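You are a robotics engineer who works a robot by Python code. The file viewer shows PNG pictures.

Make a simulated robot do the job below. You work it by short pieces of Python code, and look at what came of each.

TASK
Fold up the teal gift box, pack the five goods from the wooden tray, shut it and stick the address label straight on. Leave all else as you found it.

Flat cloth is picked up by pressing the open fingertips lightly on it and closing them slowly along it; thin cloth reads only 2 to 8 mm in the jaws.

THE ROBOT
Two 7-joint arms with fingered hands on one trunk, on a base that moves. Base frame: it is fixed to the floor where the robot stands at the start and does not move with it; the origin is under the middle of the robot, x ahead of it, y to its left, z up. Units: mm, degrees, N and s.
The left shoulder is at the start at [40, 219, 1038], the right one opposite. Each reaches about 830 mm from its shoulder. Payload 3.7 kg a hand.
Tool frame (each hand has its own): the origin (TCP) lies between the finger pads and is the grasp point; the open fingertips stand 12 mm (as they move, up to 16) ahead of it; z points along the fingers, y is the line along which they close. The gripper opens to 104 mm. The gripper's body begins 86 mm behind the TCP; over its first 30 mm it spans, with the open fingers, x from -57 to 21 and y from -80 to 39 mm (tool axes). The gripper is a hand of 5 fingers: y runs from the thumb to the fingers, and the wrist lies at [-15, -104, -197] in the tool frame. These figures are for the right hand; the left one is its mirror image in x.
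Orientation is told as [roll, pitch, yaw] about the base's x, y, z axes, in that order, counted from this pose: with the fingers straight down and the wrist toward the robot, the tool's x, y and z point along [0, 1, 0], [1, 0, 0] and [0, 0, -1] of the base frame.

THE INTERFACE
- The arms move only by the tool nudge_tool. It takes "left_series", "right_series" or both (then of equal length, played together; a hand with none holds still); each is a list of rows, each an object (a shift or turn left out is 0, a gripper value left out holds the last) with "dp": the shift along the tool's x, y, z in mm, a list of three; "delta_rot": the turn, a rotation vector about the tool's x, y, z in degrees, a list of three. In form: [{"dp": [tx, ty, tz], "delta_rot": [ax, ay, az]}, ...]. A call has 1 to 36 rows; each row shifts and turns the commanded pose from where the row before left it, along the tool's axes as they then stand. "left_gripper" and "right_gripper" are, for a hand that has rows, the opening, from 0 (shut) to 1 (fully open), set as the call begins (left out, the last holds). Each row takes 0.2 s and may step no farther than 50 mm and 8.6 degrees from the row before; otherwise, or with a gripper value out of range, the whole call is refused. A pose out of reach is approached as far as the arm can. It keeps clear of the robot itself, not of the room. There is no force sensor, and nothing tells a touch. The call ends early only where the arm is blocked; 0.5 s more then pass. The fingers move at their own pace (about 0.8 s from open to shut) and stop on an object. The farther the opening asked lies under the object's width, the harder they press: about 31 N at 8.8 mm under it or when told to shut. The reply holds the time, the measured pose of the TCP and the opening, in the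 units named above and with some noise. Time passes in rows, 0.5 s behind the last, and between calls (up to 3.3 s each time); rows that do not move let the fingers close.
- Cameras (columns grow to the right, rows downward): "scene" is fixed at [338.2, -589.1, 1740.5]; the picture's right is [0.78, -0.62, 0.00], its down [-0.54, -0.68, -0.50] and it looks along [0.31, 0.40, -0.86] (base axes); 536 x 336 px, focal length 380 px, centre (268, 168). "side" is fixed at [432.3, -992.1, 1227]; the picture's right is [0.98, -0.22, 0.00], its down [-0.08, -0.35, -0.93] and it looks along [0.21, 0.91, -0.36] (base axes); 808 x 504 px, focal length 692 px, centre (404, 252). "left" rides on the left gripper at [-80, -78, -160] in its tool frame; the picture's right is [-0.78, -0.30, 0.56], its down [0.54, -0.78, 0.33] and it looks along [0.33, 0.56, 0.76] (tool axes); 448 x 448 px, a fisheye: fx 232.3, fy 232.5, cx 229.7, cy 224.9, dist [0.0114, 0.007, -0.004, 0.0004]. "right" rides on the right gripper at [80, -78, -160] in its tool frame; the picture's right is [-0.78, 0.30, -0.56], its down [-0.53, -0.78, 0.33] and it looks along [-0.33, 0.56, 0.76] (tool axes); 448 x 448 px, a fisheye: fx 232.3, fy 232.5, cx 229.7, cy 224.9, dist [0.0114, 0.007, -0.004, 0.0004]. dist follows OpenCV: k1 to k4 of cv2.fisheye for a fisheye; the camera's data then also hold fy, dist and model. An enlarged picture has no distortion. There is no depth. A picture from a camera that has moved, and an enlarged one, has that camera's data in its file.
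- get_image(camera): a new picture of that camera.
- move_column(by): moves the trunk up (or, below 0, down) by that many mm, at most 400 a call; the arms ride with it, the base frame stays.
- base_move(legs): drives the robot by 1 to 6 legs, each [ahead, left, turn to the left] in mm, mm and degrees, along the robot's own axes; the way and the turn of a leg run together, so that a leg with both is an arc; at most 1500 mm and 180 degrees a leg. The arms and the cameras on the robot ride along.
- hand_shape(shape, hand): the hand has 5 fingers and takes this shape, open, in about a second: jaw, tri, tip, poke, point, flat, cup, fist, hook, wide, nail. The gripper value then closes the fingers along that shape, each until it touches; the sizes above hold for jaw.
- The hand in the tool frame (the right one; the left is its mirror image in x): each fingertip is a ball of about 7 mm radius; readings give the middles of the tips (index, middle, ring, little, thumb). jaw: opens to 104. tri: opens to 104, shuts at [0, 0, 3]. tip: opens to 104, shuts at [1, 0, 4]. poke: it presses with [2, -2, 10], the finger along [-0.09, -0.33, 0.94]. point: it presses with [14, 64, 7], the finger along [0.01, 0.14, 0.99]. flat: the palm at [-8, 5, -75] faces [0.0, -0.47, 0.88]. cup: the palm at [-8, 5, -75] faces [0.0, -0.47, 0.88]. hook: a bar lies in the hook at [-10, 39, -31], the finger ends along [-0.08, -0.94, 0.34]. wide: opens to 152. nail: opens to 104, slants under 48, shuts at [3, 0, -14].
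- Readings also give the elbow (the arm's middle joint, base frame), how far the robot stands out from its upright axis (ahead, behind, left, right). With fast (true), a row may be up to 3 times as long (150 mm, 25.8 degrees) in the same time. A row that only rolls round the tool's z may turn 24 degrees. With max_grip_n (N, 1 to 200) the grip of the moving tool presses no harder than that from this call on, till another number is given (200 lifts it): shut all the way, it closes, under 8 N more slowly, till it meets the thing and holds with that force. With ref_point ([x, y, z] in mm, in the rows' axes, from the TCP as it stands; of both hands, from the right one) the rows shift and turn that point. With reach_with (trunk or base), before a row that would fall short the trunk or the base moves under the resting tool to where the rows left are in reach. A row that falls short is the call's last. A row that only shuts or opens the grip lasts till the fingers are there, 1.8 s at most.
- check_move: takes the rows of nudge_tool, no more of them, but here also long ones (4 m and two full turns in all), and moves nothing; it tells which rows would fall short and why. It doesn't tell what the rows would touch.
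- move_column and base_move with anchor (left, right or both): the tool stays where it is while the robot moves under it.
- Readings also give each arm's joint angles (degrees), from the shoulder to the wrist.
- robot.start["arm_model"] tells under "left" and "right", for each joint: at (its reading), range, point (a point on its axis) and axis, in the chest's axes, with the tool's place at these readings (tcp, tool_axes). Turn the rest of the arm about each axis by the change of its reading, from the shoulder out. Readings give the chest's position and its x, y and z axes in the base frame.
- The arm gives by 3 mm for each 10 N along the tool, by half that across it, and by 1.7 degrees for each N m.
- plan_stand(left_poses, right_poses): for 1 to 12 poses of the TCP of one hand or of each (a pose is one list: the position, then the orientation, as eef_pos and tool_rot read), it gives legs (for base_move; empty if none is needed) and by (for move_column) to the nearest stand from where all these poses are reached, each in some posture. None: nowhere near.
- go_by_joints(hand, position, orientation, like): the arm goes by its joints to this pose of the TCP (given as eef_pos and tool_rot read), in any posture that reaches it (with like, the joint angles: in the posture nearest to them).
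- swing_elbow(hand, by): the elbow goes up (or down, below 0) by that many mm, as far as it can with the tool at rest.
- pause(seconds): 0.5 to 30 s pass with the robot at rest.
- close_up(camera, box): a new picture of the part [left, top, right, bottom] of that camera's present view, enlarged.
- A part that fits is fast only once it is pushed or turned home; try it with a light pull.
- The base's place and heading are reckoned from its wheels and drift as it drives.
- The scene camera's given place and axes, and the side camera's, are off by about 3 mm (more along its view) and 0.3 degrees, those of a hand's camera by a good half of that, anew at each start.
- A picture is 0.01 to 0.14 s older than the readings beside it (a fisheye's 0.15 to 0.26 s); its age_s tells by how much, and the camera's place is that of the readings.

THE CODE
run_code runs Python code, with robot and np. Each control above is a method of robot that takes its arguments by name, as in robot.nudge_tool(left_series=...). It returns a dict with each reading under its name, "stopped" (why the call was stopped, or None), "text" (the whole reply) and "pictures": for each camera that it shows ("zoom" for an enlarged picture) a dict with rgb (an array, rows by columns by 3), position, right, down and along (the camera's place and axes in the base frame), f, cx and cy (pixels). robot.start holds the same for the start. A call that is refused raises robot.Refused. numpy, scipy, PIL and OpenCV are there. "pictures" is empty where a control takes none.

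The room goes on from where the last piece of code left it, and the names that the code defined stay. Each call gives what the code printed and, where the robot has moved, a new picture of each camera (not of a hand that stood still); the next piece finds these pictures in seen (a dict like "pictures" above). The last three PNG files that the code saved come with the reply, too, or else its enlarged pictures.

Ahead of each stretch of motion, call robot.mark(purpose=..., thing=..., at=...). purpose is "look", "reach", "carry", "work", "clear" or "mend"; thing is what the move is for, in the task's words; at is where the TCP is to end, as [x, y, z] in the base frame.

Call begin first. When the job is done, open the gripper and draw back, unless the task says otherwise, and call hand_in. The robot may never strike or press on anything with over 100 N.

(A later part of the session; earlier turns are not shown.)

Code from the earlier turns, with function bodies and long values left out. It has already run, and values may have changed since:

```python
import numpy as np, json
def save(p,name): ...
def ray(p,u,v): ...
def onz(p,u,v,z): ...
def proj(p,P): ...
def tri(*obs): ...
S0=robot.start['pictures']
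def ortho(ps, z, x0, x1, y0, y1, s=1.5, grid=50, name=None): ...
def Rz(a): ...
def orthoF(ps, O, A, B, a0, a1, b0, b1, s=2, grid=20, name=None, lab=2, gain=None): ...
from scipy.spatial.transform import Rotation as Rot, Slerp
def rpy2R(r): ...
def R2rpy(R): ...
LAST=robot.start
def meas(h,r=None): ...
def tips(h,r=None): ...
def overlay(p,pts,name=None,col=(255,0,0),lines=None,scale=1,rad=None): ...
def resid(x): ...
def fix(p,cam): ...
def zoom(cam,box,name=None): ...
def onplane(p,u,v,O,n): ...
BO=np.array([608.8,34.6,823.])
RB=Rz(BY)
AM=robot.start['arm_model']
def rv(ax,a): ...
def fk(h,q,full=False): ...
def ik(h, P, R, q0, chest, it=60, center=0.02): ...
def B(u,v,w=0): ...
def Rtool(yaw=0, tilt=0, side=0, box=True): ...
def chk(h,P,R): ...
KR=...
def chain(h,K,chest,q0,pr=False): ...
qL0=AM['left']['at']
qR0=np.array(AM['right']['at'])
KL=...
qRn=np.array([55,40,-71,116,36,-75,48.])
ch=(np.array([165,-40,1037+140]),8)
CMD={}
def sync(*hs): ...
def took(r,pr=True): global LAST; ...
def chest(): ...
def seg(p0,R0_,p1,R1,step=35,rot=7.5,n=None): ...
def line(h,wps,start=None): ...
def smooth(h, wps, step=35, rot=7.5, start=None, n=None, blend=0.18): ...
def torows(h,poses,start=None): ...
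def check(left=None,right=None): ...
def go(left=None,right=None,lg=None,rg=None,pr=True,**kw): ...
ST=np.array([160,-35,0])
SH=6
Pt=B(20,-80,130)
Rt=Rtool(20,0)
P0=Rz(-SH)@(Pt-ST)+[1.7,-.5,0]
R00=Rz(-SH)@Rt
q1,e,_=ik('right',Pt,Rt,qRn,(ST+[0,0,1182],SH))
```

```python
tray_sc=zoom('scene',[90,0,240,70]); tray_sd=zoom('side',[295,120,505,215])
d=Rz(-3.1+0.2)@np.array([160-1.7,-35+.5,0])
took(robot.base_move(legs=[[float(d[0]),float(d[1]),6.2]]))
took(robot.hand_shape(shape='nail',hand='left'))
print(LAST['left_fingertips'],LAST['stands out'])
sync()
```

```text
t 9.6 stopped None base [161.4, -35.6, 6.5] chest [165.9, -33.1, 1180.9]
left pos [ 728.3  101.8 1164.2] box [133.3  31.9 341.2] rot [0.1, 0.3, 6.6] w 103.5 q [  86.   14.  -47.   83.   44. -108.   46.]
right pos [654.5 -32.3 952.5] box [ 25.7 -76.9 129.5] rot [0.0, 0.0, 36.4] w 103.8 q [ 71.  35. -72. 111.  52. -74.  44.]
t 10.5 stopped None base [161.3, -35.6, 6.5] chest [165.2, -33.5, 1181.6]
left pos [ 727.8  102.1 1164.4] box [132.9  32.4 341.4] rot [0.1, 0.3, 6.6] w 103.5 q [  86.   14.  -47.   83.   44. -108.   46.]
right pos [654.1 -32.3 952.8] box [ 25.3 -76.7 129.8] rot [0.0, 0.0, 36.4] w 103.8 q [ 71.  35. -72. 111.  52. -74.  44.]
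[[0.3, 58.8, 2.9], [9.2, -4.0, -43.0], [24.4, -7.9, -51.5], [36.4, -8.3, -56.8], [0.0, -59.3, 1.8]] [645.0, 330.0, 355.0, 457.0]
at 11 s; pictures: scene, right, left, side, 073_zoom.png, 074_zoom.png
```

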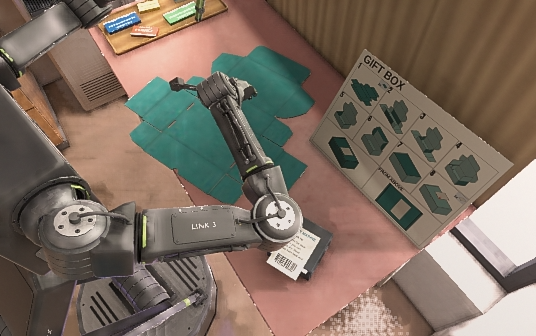

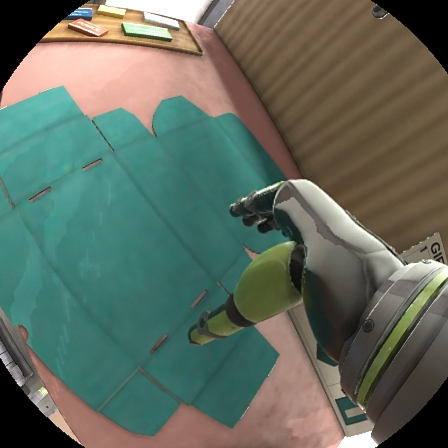

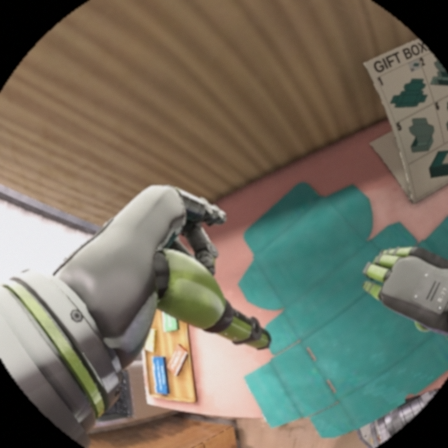

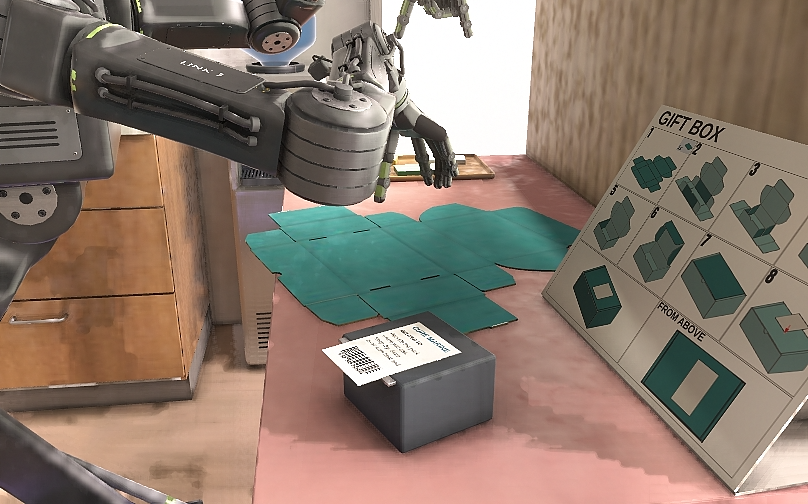

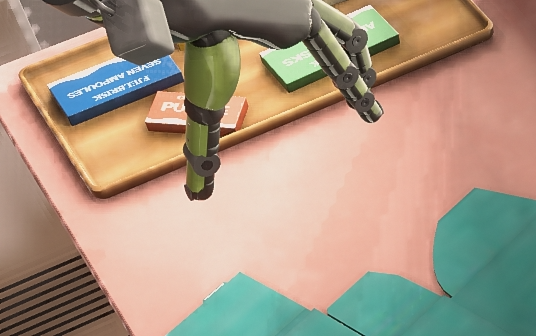

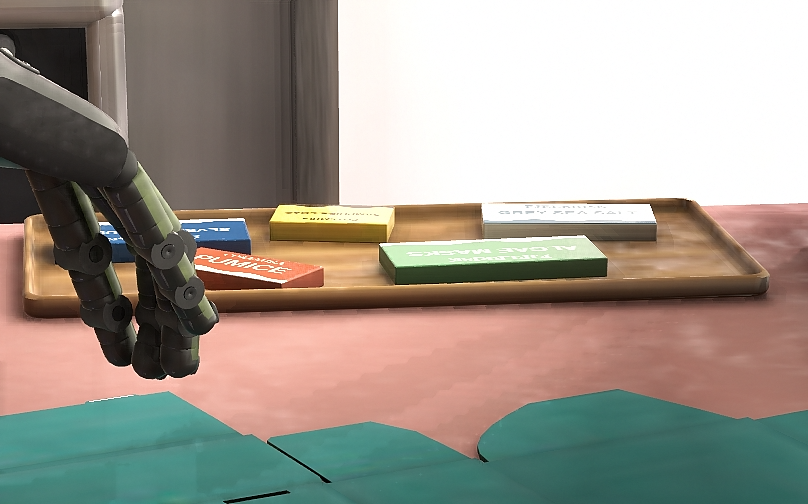

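```python
ANG=dict(front=0,back=0,lid=0,tuck=0,dustL=0,dustR=0,efL=0,efR=0,ebL=0,ebR=0,sideL=0,sideR=0,in1L=0,in2L=0,in1R=0,in2R=0)
def T4(R=np.eye(3),t=(0,0,0)):
    M=np.eye(4);M[:3,:3]=R;M[:3,3]=t;return M
def hinge(p,ax,a):
    R=rv(ax,a);p=np.array(p,float);return T4(R,p-R@p)
HW=-1.4
def panels(A=None,frames=False):
    A={**ANG,**(A or {})};M0=T4(RB,BO);P={}
    P['bottom']=(M0,[(-79,-125),(79,-125),(79,125),(-79,125)])
    Mf=M0@hinge((-79,0,HW),(0,1,0),A['front']);P['front']=(Mf,[(-79,-122.3),(-160,-122.3),(-160,122.3),(-79,122.3)])
    Mb=M0@hinge((79,0,HW),(0,-1,0),A['back']);P['back']=(Mb,[(79,-122.3),(160,-122.3),(160,122.3),(79,122.3)])
    Ml=Mb@hinge((160,0,HW),(0,-1,0),A['lid']);P['lid']=(Ml,[(160,-115),(314.3,-115),(314.3,115),(160,115)])
    Mt=Ml@hinge((314.3,0,HW),(0,-1,0),A['tuck']);P['tuck']=(Mt,[(314.3,-110),(372,-110),(384,-104),(389,-92),(389,92),(384,104),(372,110),(314.3,110)])
    for s,n in((1,'L'),(-1,'R')):
        f=lambda L:[(a,s*b) for a,b in L]
        P['dust'+n]=(Ml@hinge((0,s*114.5,HW),(s,0,0),A['dust'+n]),f([(162,114.5),(163,123),(168,135),(180,150),(200,168),(227,186),(282,186),(307,114.5)]))
        P['ef'+n]=(Mf@hinge((0,s*122.3,HW),(s,0,0),A['ef'+n]),f([(-82,122.3),(-82,193),(-86,197),(-142,197),(-155,172),(-158,122.3)]))
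        P['eb'+n]=(Mb@hinge((0,s*122.3,HW),(s,0,0),A['eb'+n]),f([(82,122.3),(82,193),(86,197),(142,197),(155,172),(158,122.3)]))
        Ms=M0@hinge((0,s*125,HW),(s,0,0),A['side'+n]);P['side'+n]=(Ms,f([(-80,125),(-80,206.5),(80,206.5),(80,125)]))
        M1=Ms@hinge((0,s*206.5,HW),(s,0,0),A['in1'+n]);P['strip'+n]=(M1,f([(-76,206.5),(-76,212.5),(76,212.5),(76,206.5)]))
        M2=M1@hinge((0,s*212.5,HW),(s,0,0),A['in2'+n]);P['in'+n]=(M2,f([(-76,212.5),(-73,292),(-56,292),(-56,295),(-28,295),(-28,292),(28,292),(28,295),(56,295),(56,292),(73,292),(76,212.5)]))
        for j,u in enumerate((-42,42)): P[f'slot{j}'+n]=(M0,f([(u-16,117.2),(u+16,117.2),(u+16,121.4),(u-16,121.4)]))
    if frames: return P
    return {k:np.array([(M@[a,b,0,1])[:3] for a,b in L+L[:1]]) for k,(M,L) in P.items()}
def onpanel(k,u,v,w=0,A=None): return (panels(A,True)[k][0]@[u,v,w,1])[:3]
def pic(cam): return fix(robot.get_image(camera=cam)['pictures'][cam],cam)
def show(cam,name,box=None,A=None,scale=None,model=True,pts=None,rad=None):
    p=zoom(cam,box) if box else pic(cam)
    sc=scale or (2 if p['rgb'].shape[1]<500 else 1.5 if p['rgb'].shape[1]<600 else 1)
    overlay(p,pts,name,lines=list(panels(A).values()) if model else None,scale=sc,rad=rad);return p
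def around(cam,P,r=60):
    p=pic(cam);q=proj(p,P)[0];k=r*p['f']/np.linalg.norm(np.array(P)-p['position']);H,W=p['rgb'].shape[:2]
    kx=k*W/H;return [max(0,q[0]-kx),max(0,q[1]-k),min(W,q[0]+kx),min(H,q[1]+k)]
show('right','a.png');show('left','b.png',[220,160,448,440])
show('side','c.png',[340,0,500,200],model=False,pts=np.vstack([tips('left'),tips('right')]),rad=7);
```

```text
at 11 s; pictures: a.png, b.png, c.png
```

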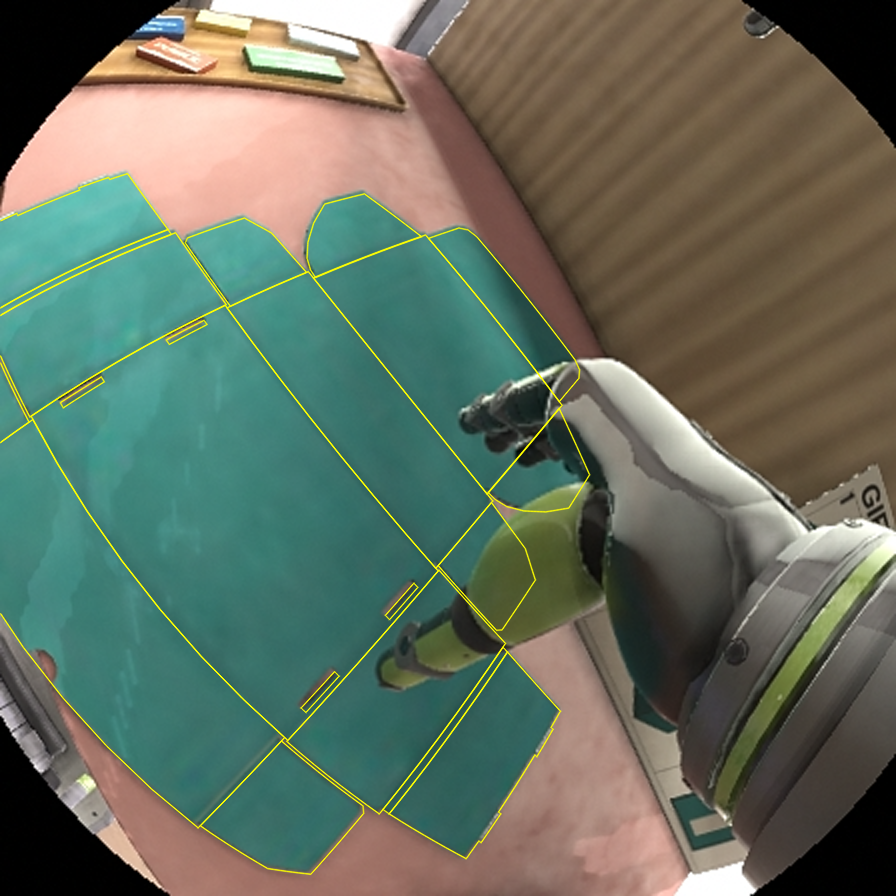

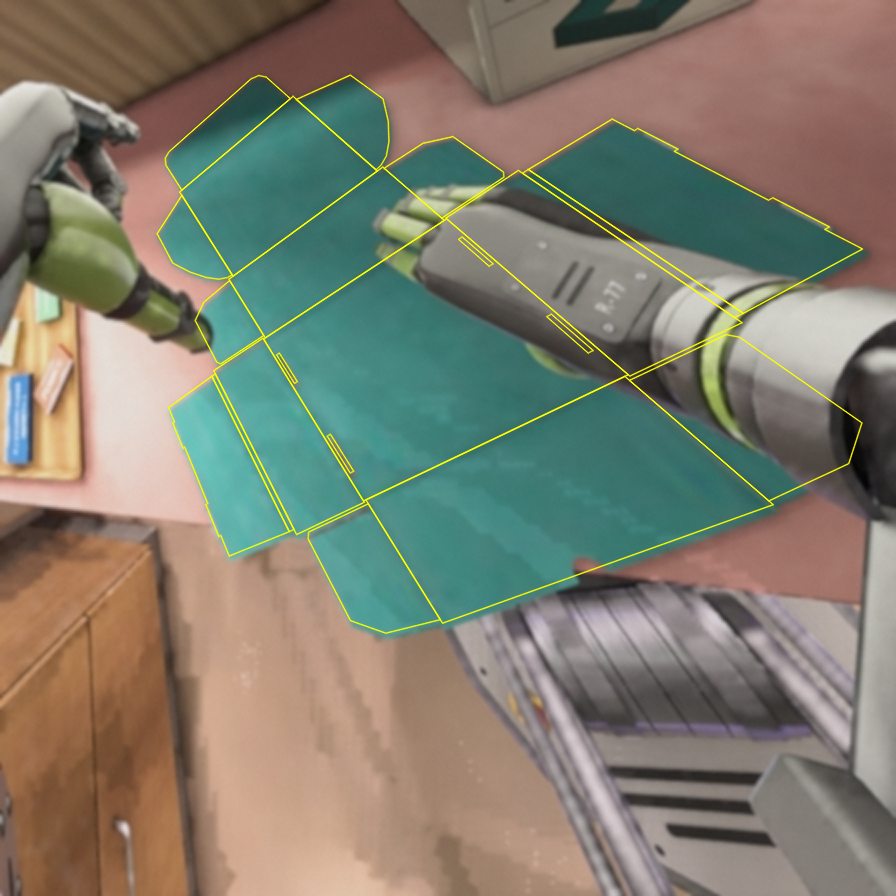

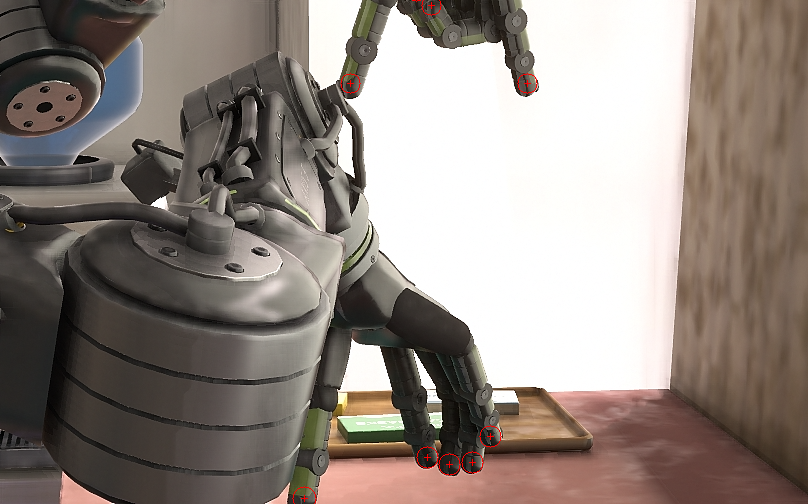

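```python
RF=Rtool(-25,3)
Lp=smooth('left',[(B(-40,120,200),Rtool(-20,0)),(B(-150,100,50),RF)])
RH=Rtool(20,0)
Rp=line('right',[(B(25,-80,19),RH,12)])
check(Lp,Rp)
check(Lp+line('left',[(B(-160,100,-12),RF),(B(-135,100,-12),RF),(B(-120,100,50),RF),(B(-30,100,70),RF)],start=Lp[-1]),Rp)
```

```text
check 13 rows: left hand would fall short: row 9, 10, 11, 12, 13 (row 9: joint 4 at its end (1 is at the shoulder); short by 10.0 mm and 0.0 degrees; the last pose is in reach with the trunk moved by 50.0 mm; with reach_with the robot looks for a place from which the rows are in reach)
left 
check 21 rows: left hand would fall short: row 9, 10, 11, 12, 13, 14 (row 9: joint 4 at its end (1 is at the shoulder); short by 10.0 mm and 0.0 degrees; another posture of the arm reaches the last pose; with reach_with the robot looks for a place from which the rows are in reach)
left
at 11 s; pictures: scene, side
```

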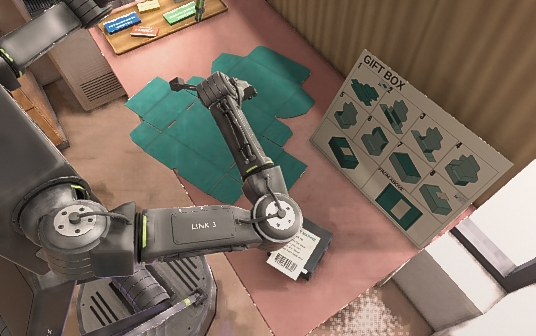

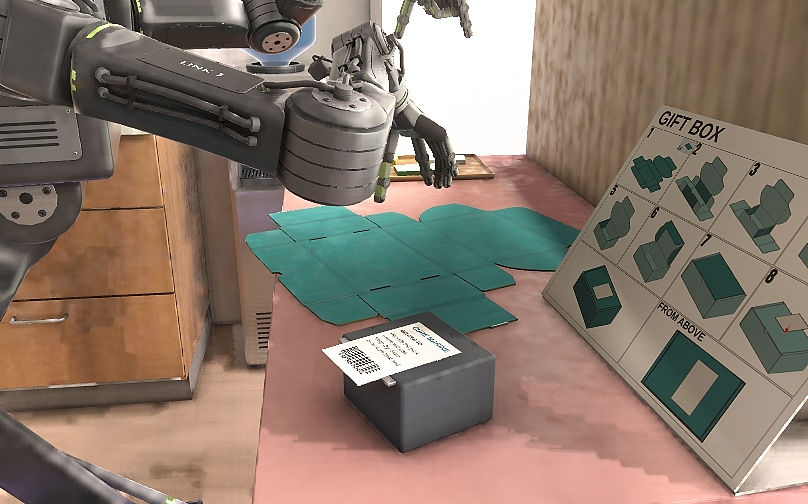

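```python
WR={'right':np.array([-15,-104,-197.]),'left':np.array([15,-104,-197.])}
def shoulder(h):
    c,y=chest();return c+Rz(y)@np.array(AM[h]['point'][1])
def wd(h,P,R): return np.linalg.norm(P+R@WR[h]-shoulder(h)).round()
print(shoulder('left'))
th=np.array([0,-27,-5.])
for yaw,tilt,side in [(-25,3,0),(-45,0,0),(-45,-10,0),(-20,0,20),(-30,0,-30),(-45,-5,20),(-10,-10,15),(-30,0,25)]:
    R=Rtool(yaw,tilt,side)
    out=[]
    for v in (70,100):
        out.append([wd('left',B(-79-72*np.cos(np.radians(a))-10*np.sin(np.radians(a)),v,72*np.sin(np.radians(a))-10*np.cos(np.radians(a)))-R@th,R) for a in (0,20,40,60,90,120)])
    P=B(-151,80,-10)-R@th
    print(yaw,tilt,side,np.array(out).tolist(),'cam',(P+R@[-80,-78,-160]).round(),'wr',(P+R@WR['left']).round())
```

```text
[ 178.80059969  189.87552169 1182.        ]
-25 3 0 [[276.0, 261.0, 253.0, 255.0, 274.0, 305.0], [261.0, 245.0, 237.0, 239.0, 260.0, 292.0]] cam [371.   1. 965.] wr [ 358.   99. 1001.]
-45 0 0 [[283.0, 268.0, 262.0, 266.0, 288.0, 321.0], [270.0, 255.0, 248.0, 253.0, 276.0, 310.0]] cam [358.  25. 968.] wr [ 382.  121. 1005.]
-45 -10 0 [[304.0, 292.0, 288.0, 294.0, 317.0, 350.0], [290.0, 277.0, 273.0, 279.0, 303.0, 338.0]] cam [382.  12. 975.] wr [ 412.  104. 1015.]
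-20 0 20 [[314.0, 300.0, 293.0, 294.0, 309.0, 335.0], [294.0, 279.0, 271.0, 272.0, 288.0, 316.0]] cam [382. -54. 931.] wr [361.  24. 999.]
-30 0 -30 [[303.0, 286.0, 279.0, 283.0, 306.0, 341.0], [298.0, 281.0, 274.0, 277.0, 301.0, 336.0]] cam [394.  91. 987.] wr [394. 195. 972.]
-45 -5 20 [[296.0, 282.0, 275.0, 277.0, 294.0, 323.0], [278.0, 263.0, 256.0, 257.0, 276.0, 306.0]] cam [344. -22. 935.] wr [ 364.   55. 1005.]
-10 -10 15 [[329.0, 317.0, 313.0, 317.0, 335.0, 364.0], [310.0, 297.0, 292.0, 296.0, 316.0, 346.0]] cam [426. -49. 949.] wr [ 403.   31. 1013.]
-30 0 25 [[311.0, 297.0, 289.0, 289.0, 302.0, 328.0], [291.0, 276.0, 267.0, 267.0, 282.0, 309.0]] cam [359. -51. 920.] wr [351.  24. 993.]
at 11 s; pictures: none, as the robot has not moved
```

```python
RF=Rtool(-20,3,-15)
Lp=smooth('left',[(B(10,130,150),Rtool(-18,0,-10)),(B(-90,95,55),RF),(B(-150,70,30),RF)])
ok=check(Lp+line('left',[(B(-155,70,-12),RF),(B(-125,70,-12),RF),(B(-110,70,45),RF),(B(-30,70,70),RF)],start=Lp[-1]),Rp)
if ok:
    robot.mark(purpose='reach',thing='teal gift box, front wall',at=[float(v) for v in Lp[-1][0]])
    Rp=line('right',[(B(25,-80,19),RH,12,7.5,len(Lp))])
    go(Lp,Rp,lg=0.38,rg=0.04)
    print(LAST['left_fingertips'],LAST['right_fingertips'])
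```

```text
check 22 rows: left hand would fall short: row 14 (row 14: joint 4 at its end (1 is at the shoulder); short by 19.0 mm and 0.0 degrees; another posture of the arm reaches the last pose; with reach_with the robot looks for a place from which the rows are in reach)
left
at 11 s; pictures: scene, side
```

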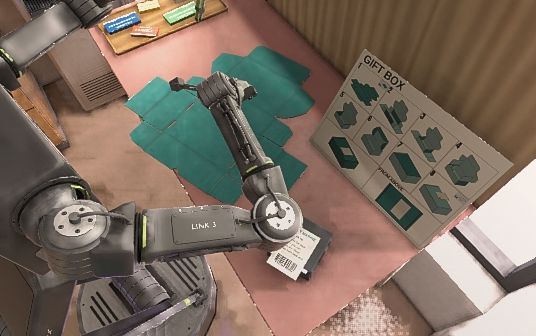

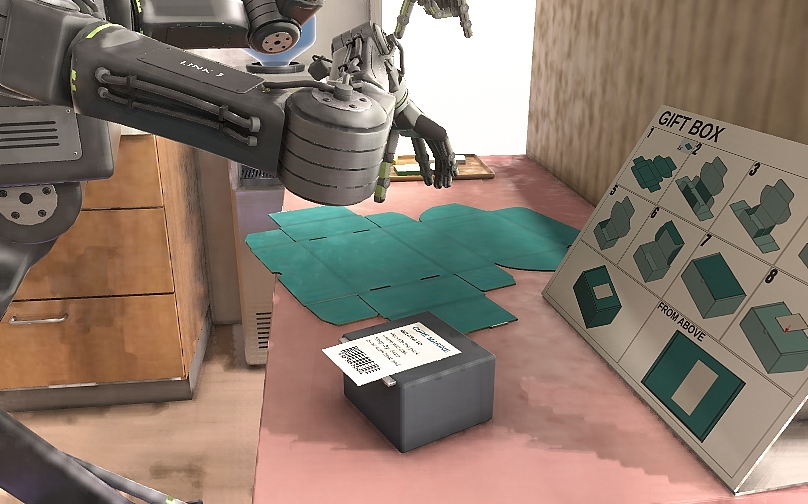

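```python
print([wd('left',*p) for p in Lp])
for RF_,v in [(Rtool(-20,-4,-8),62),(Rtool(-25,-4,0),62)]:
    Lp=smooth('left',[(B(10,110,150),Rtool(-18,-3,-4)),(B(-90,80,50),RF_),(B(-150,v,22),RF_)])
    ex=line('left',[(B(-155,v,-12),RF_),(B(-125,v,-12),RF_),(B(-110,v,45),RF_),(B(-30,v,70),RF_)],start=Lp[-1])
    print([float(wd('left',*p)) for p in Lp+ex]);check(Lp+ex,Rp)
```

```text
[np.float64(456.0), np.float64(427.0), np.float64(401.0), np.float64(376.0), np.float64(353.0), np.float64(332.0), np.float64(313.0), np.float64(295.0), np.float64(278.0), np.float64(264.0), np.float64(252.0), np.float64(242.0), np.float64(232.0), np.float64(224.0)]
[457.0, 429.0, 403.0, 378.0, 356.0, 335.0, 315.0, 299.0, 285.0, 275.0, 265.0, 254.0, 244.0, 262.0, 280.0, 268.0, 260.0, 277.0, 295.0, 315.0]
check 20 rows: every row is in reach
left 
[457.0, 429.0, 403.0, 378.0, 356.0, 335.0, 315.0, 299.0, 286.0, 277.0, 268.0, 258.0, 250.0, 267.0, 284.0, 273.0, 265.0, 281.0, 299.0, 319.0]
check 20 rows: every row is in reach
left
at 11 s; pictures: scene, side
```

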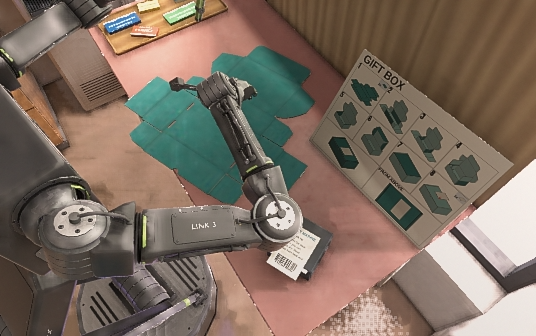

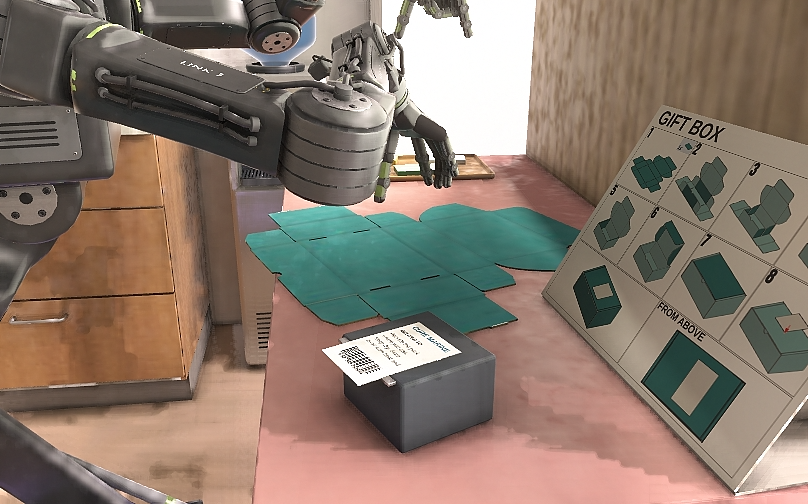

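```python
RF=Rtool(-50,22,0)
Lp=smooth('left',[(B(10,100,140),Rtool(-28,5,0)),(B(-90,60,45),Rtool(-42,14)),(B(-160,50,8),RF)])
ex=line('left',[(B(-160,50,0),RF),(B(-132,50,0),RF),(B(-115,50,45),Rtool(-45,8)),(B(-30,50,70),Rtool(-35,0))],start=Lp[-1])
print([float(wd('left',*p)) for p in Lp+ex])
if check(Lp+ex,Rp):
    Lp=smooth('left',[(B(10,100,140),Rtool(-28,5,0)),(B(-90,60,55),Rtool(-42,14)),(B(-160,50,14),RF)])
    robot.mark(purpose='reach',thing='teal gift box, front wall',at=[float(v) for v in Lp[-1][0]])
    Rp=line('right',[(B(25,-80,19),RH,12,7.5,len(Lp))])
    go(Lp,Rp,lg=0.42,rg=0.04)
    print(LAST['left_fingertips'],LAST['right_fingertips'])
```

```text
[455.0, 425.0, 397.0, 371.0, 347.0, 325.0, 305.0, 287.0, 272.0, 262.0, 256.0, 251.0, 248.0, 248.0, 255.0, 269.0, 252.0, 248.0, 267.0, 290.0, 315.0]
check 21 rows: every row is in reach
left
at 11 s; pictures: scene, side
```

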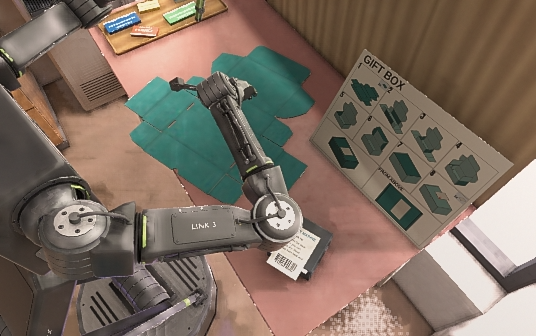

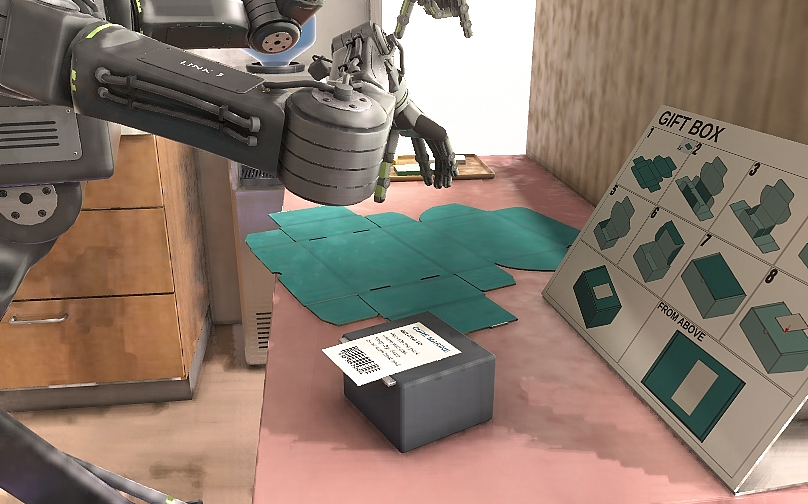

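```python
def check(left=None,right=None):
    D={h:v for h,v in(('left',left),('right',right)) if v};n=max(len(v) for v in D.values())
    D={h:v+[v[-1]]*(n-len(v)) for h,v in D.items()}
    idx=sorted(set(np.linspace(0,n-1,min(n,36)).round().astype(int)))
    r=robot.check_move(**{h+'_series':torows(h,[v[i] for i in idx]) for h,v in D.items()})
    ok='every row is in reach' in r['text'] and 'fall short' not in r['text']
    print('check',n,'rows:','ok' if ok else r['text'][:700]);return ok
Lp=smooth('left',[(B(10,100,140),Rtool(-28,5,0)),(B(-90,60,55),Rtool(-42,14)),(B(-160,50,12),RF)])
Rp=line('right',[(B(25,-80,19),RH,12,7.5,len(Lp))])
if check(Lp,Rp):
    robot.mark(purpose='reach',thing='teal gift box, front wall',at=[float(v) for v in Lp[-1][0]])
    go(Lp,Rp,lg=0.42,rg=0.04)
    print(LAST['left_fingertips'],LAST['right_fingertips'])
    T=np.vstack([tips('left'),tips('right')])
    show('side','a.png',around('side',tips('left')[4]+[20,0,20],70),pts=T,rad=7)
    show('right','b.png',pts=T,rad=7)
    show('left','c.png',[130,130,330,330],pts=T,rad=7)
```

```text
check 14 rows: ok
t 14.4 stopped None base [161.3, -35.6, 6.5] chest [165.0, -31.7, 1182.3]
left pos [440.1  40.5 833. ] box [-160.6   51.8   10. ] rot [0.1, -22.1, -34.2] w 43.7 q [ 10.  50. -68. 140. -14. -50.  50.] err [-0.6  1.8 -2. ] 0.1
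right pos [654.9 -35.3 842.9] box [ 25.2 -79.8  19.9] rot [0.0, 0.2, 35.9] w 3.9 q [ 59.  35. -78. 105.  40. -62.  44.] err [0.2 0.2 0.9] 0.2
[[-1.1, 28.8, -14.2], [8.7, -4.3, -47.3], [24.4, -7.2, -56.0], [35.9, -7.6, -61.7], [-0.8, -30.1, -15.4]] [[6.0, 8.5, 3.9], [-10.8, 9.2, 5.3], [-27.5, 9.7, 0.6], [-42.9, 11.3, -12.1], [0.0, -10.4, 2.9]]
at 14 s; pictures: scene, right, left, side, a.png, b.png, c.png
```

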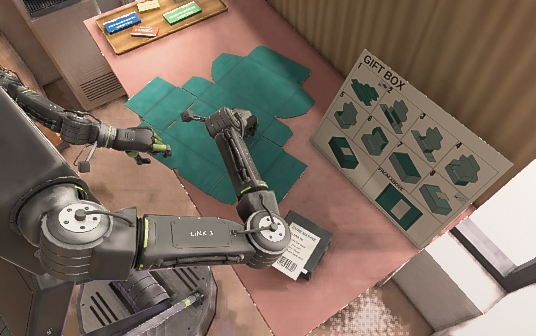

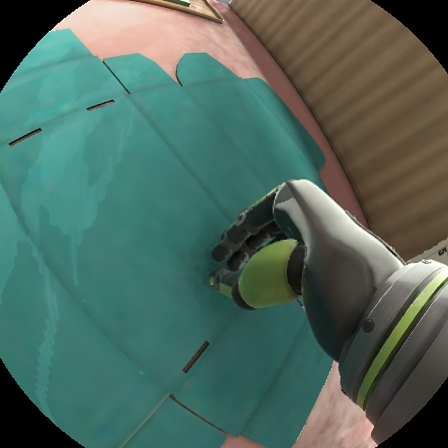

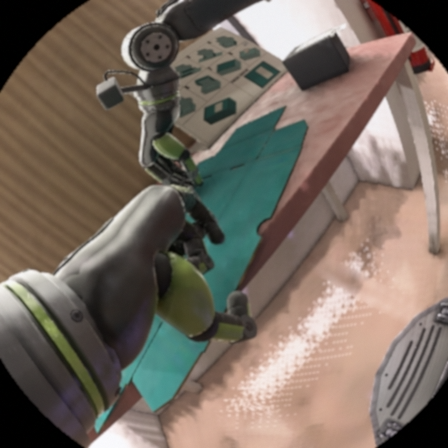

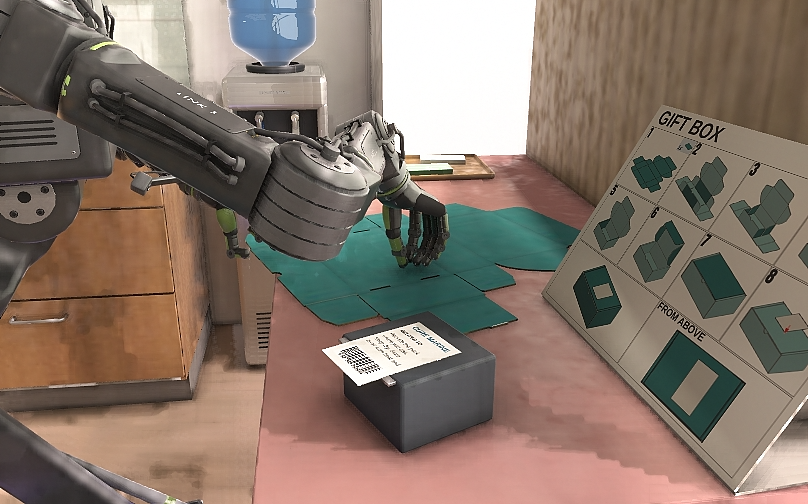

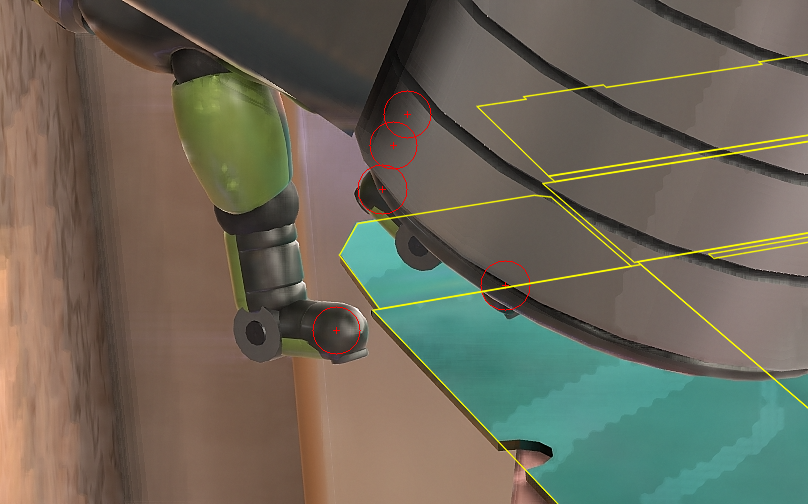

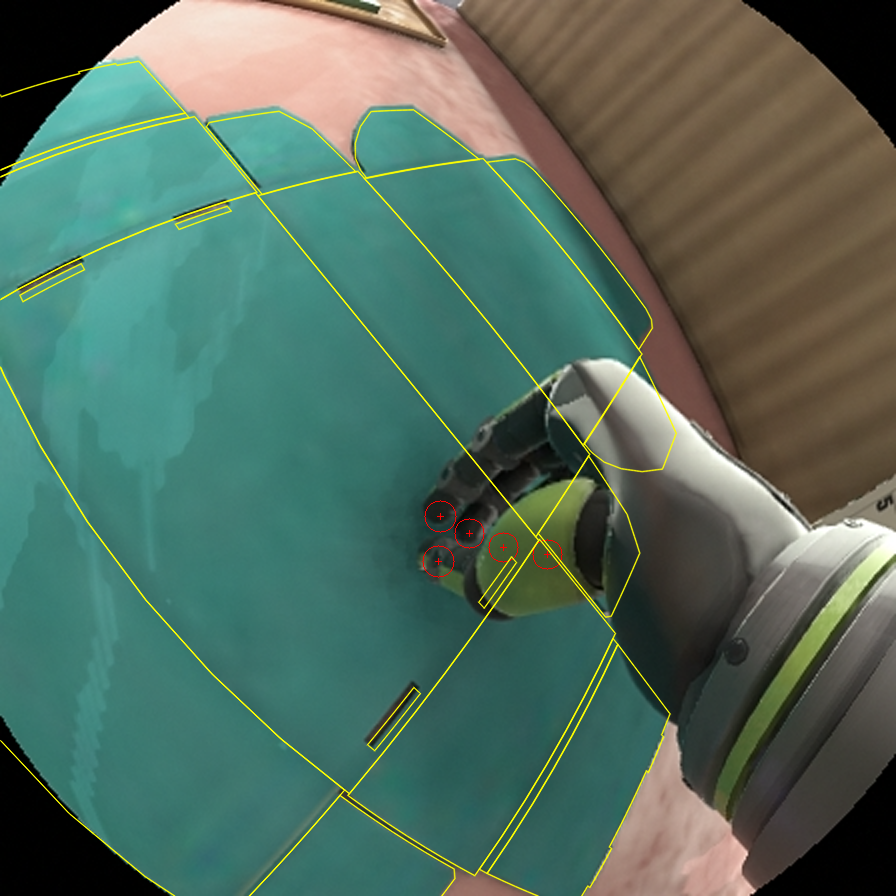

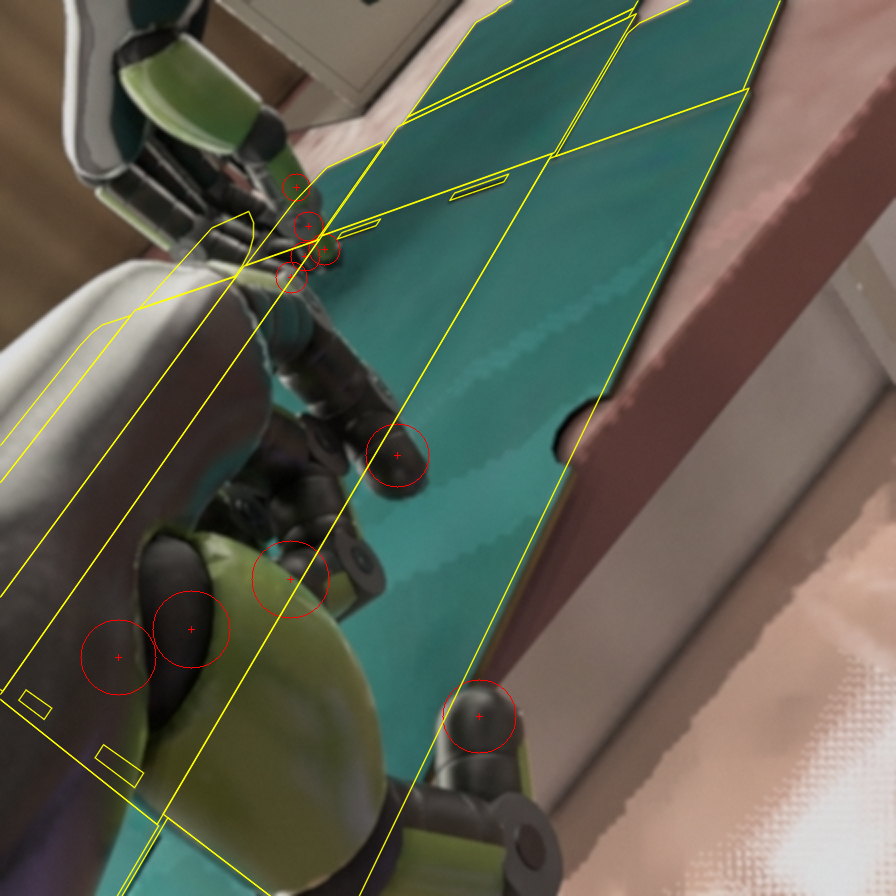

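```python
def took(r,pr=True):
    global LAST
    LAST=r
    if pr:
        print('t',r.get('t'),'stopped',r['stopped'],'base',r.get('robot x, y, heading'),'chest z',r.get('chest position')[2])
        for h in('left','right'):
            p,R=meas(h);s=f"{h} box {(RB.T@(p-BO)).round(1)} w {r[h+'_width']} q {np.round(r[h+'_joint angles'])} elbow {np.round(r[h+'_elbow'])}"
            if h in CMD: s+=f" err {(RB.T@(p-CMD[h][0])).round(1)} {np.degrees(Rot.from_matrix(R@CMD[h][1].T).magnitude()):.1f}"
            print(s);print('   tips',((tips(h)-BO)@RB).round(1).tolist())
    return r
TH=np.array([-0.8,-30.1,-15.4])
def at(P,R,off): return (np.array(P)-R@np.array(off),R)
R1=Rtool(-37,27)
Lp=line('left',[at(B(-178,75,-12.5),R1,TH)+(14,5),at(B(-152,75,-12.5),R1,TH)+(9,)])
Rp=line('right',[(B(25,-80,9),RH,3)])
def farc(a): return onpanel('front',-152,75,-11.5,{'front':a})
def fR(a): return Rtool(-37,np.interp(a,[0,25,90],[27,22,0]))
arc=[at(farc(a),fR(a),TH) for a in np.linspace(6,108,15)]
print([float(wd('left',*p)) for p in Lp+arc])
if check(Lp+arc,Rp):
    robot.mark(purpose='reach',thing='teal gift box, front wall',at=[float(v) for v in Lp[-1][0]])
    go(Lp,Rp)
    T=np.vstack([tips('left'),tips('right')])
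    show('left','c.png',[130,130,330,360],pts=T,rad=7,model=False)
```

```text
[254.0, 263.0, 274.0, 277.0, 280.0, 283.0, 274.0, 265.0, 257.0, 251.0, 246.0, 244.0, 245.0, 248.0, 254.0, 262.0, 271.0, 283.0, 293.0, 301.0, 309.0]
check 21 rows: ok
t 16.0 stopped None base [161.3, -35.6, 6.5] chest z 1181.8
left box [-124.    56.2  -13.2] w 43.7 q [  2.  43. -62. 133. -31. -50.  61.] elbow [174. 392. 939.] err [ 0.6  0.9 -0.6] 0.3
   tips [[-109.3, 43.6, 12.5], [-138.8, 78.4, 27.0], [-134.5, 94.8, 33.5], [-129.8, 105.7, 38.4], [-151.4, 76.0, -13.1]]
right box [ 23.9 -78.9  12.1] w 4.5 q [ 58.  35. -78. 104.  39. -61.  44.] elbow [ 479. -386. 1044.] err [-1.1  1.1  3.1] 0.1
   tips [[29.9, -70.3, 8.2], [36.3, -85.9, 6.8], [42.5, -101.4, 11.5], [49.3, -115.3, 24.2], [14.2, -82.4, 9.2]]
at 16 s; pictures: scene, right, left, side, c.png
```

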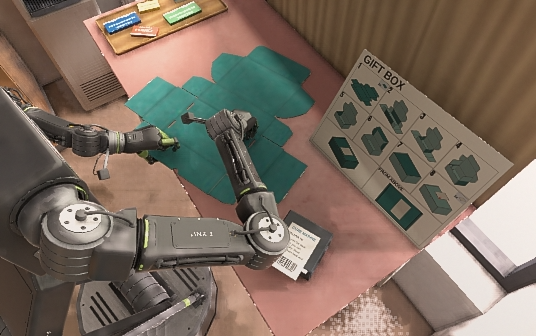

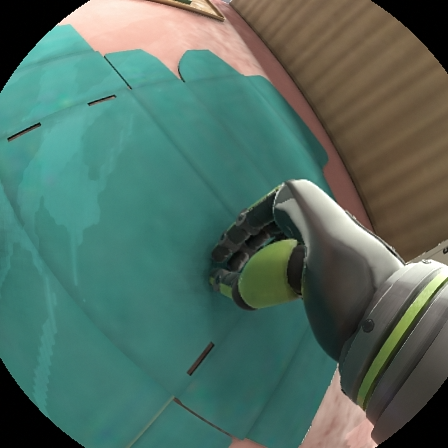

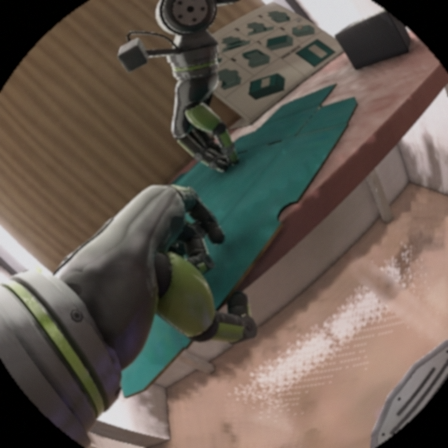

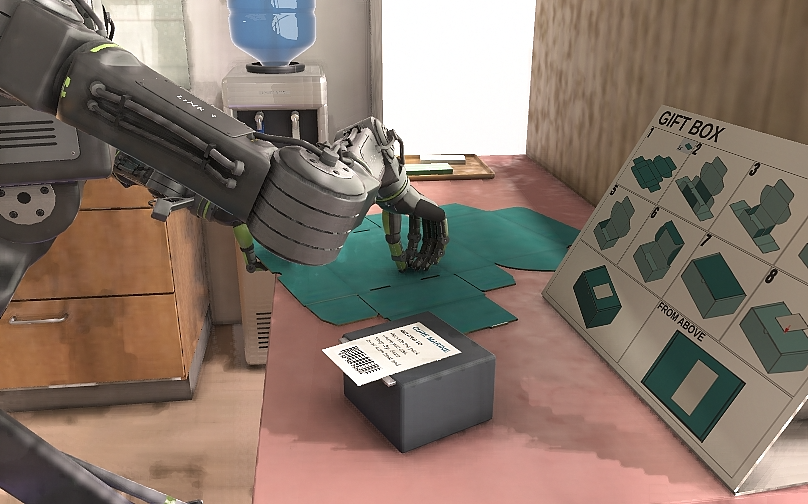

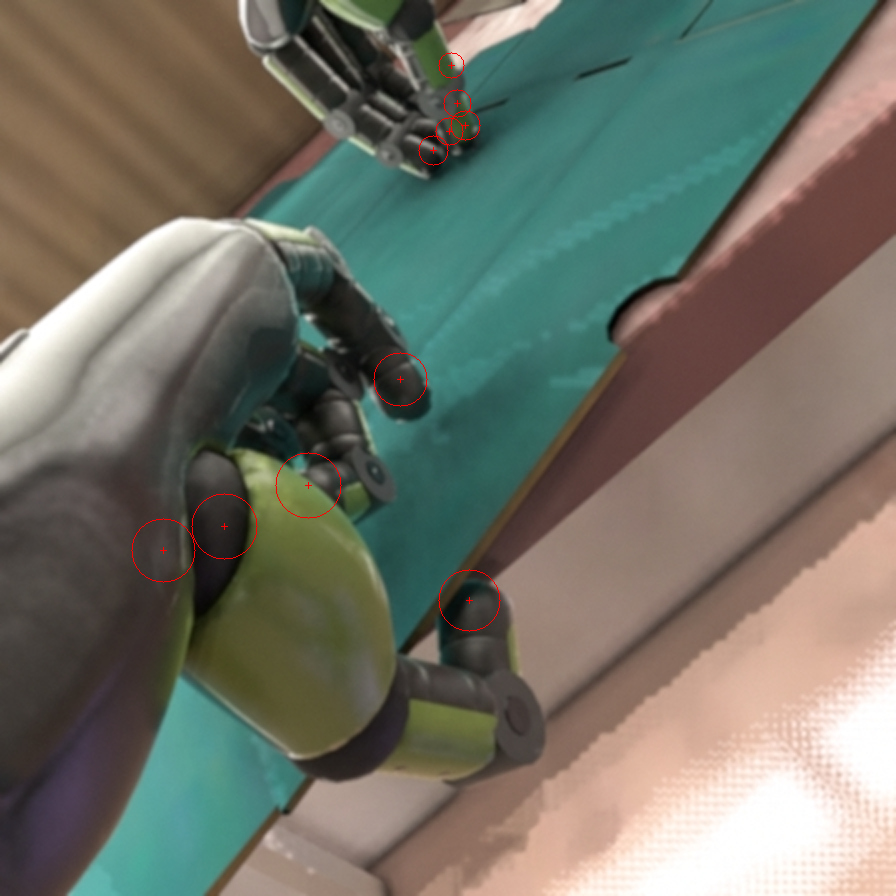

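```python
robot.mark(purpose='work',thing='teal gift box, front wall',at=[float(v) for v in arc[-1][0]])
go(arc)
ANG['front']=108
show('scene','a.png',[110,60,290,215]);show('side','b.png',[220,150,480,340]);show('right','c.png')
```

```text
t 19.5 stopped None base [161.3, -35.6, 6.5] chest z 1180.4
left box [-40.6  58.2  55.8] w 43.2 q [ 36.  34. -52. 128.  29. -86.  39.] elbow [327. 368. 966.] err [0.9 0.7 0.1] 0.1
   tips [[-18.3, 40.0, 70.1], [-38.9, 67.8, 103.1], [-31.8, 82.1, 111.8], [-25.2, 91.6, 117.5], [-65.2, 75.7, 71.1]]
right box [ 24.2 -78.4  12.2] w 5.6 q [ 59.  35. -78. 105.  39. -62.  44.] elbow [ 478. -384. 1042.] err [-0.8  1.6  3.2] 0.1
   tips [[30.1, -69.9, 8.3], [36.5, -85.4, 6.9], [42.5, -101.4, 11.6], [49.5, -114.8, 24.3], [13.1, -81.5, 9.0]]
at 20 s; pictures: scene, left, side, a.png, b.png, c.png
```

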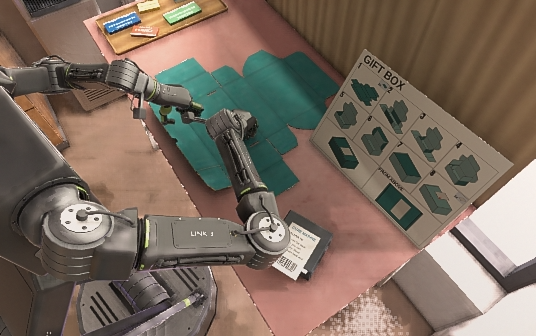

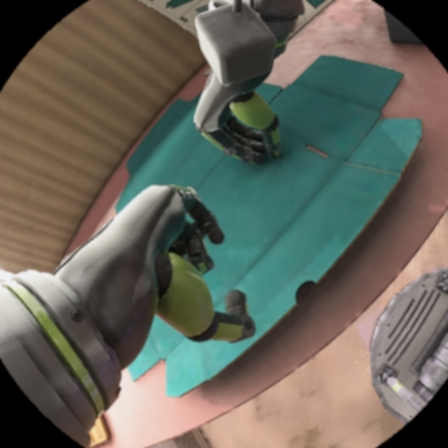

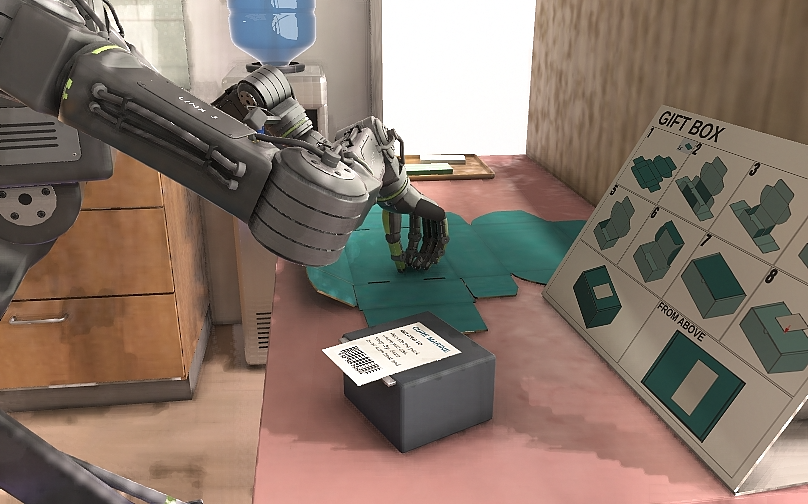

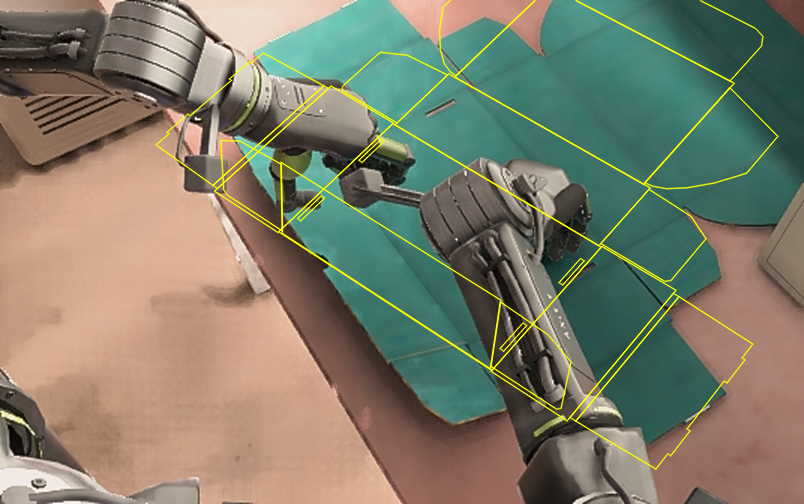

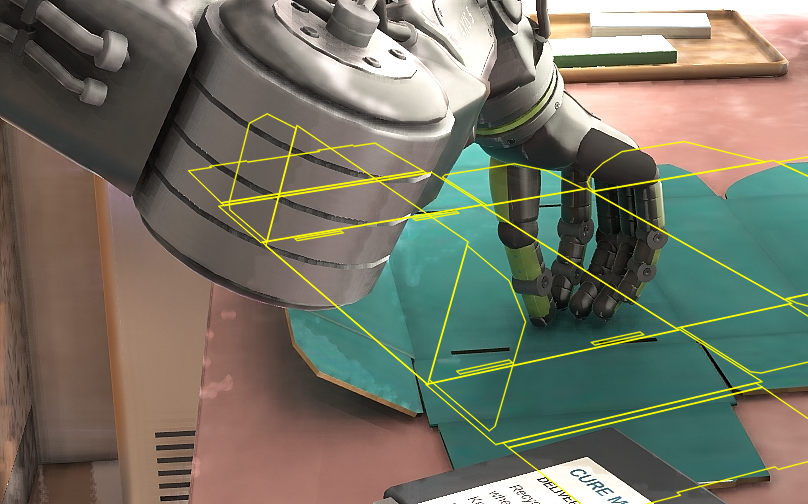

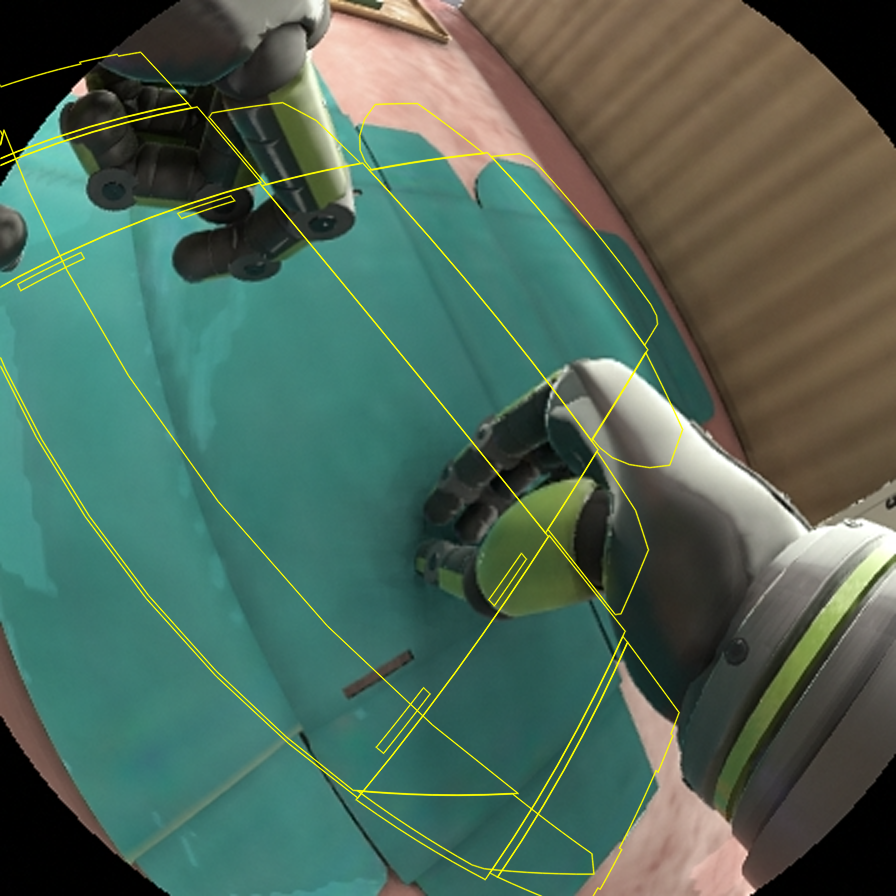

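```python
def scene_tiles(x0=110,x1=360,y0=30,y1=215):
    return [pic('scene')]+[zoom('scene',[u,v,u+100,min(v+63,336)]) for u in range(x0,x1-20,90) for v in range(y0,y1-10,56)]
tl=scene_tiles()
orthoF(tl,[0,0,823],[1,0,0],[0,1,0],440,1100,-340,400,s=1.6,grid=20,lab=5,name='a.png')
sd=zoom('side',[270,230,430,330],'b.png')
sc=zoom('scene',[140,100,260,200],'c.png')
```

```text
at 20 s; pictures: a.png, b.png, c.png
```

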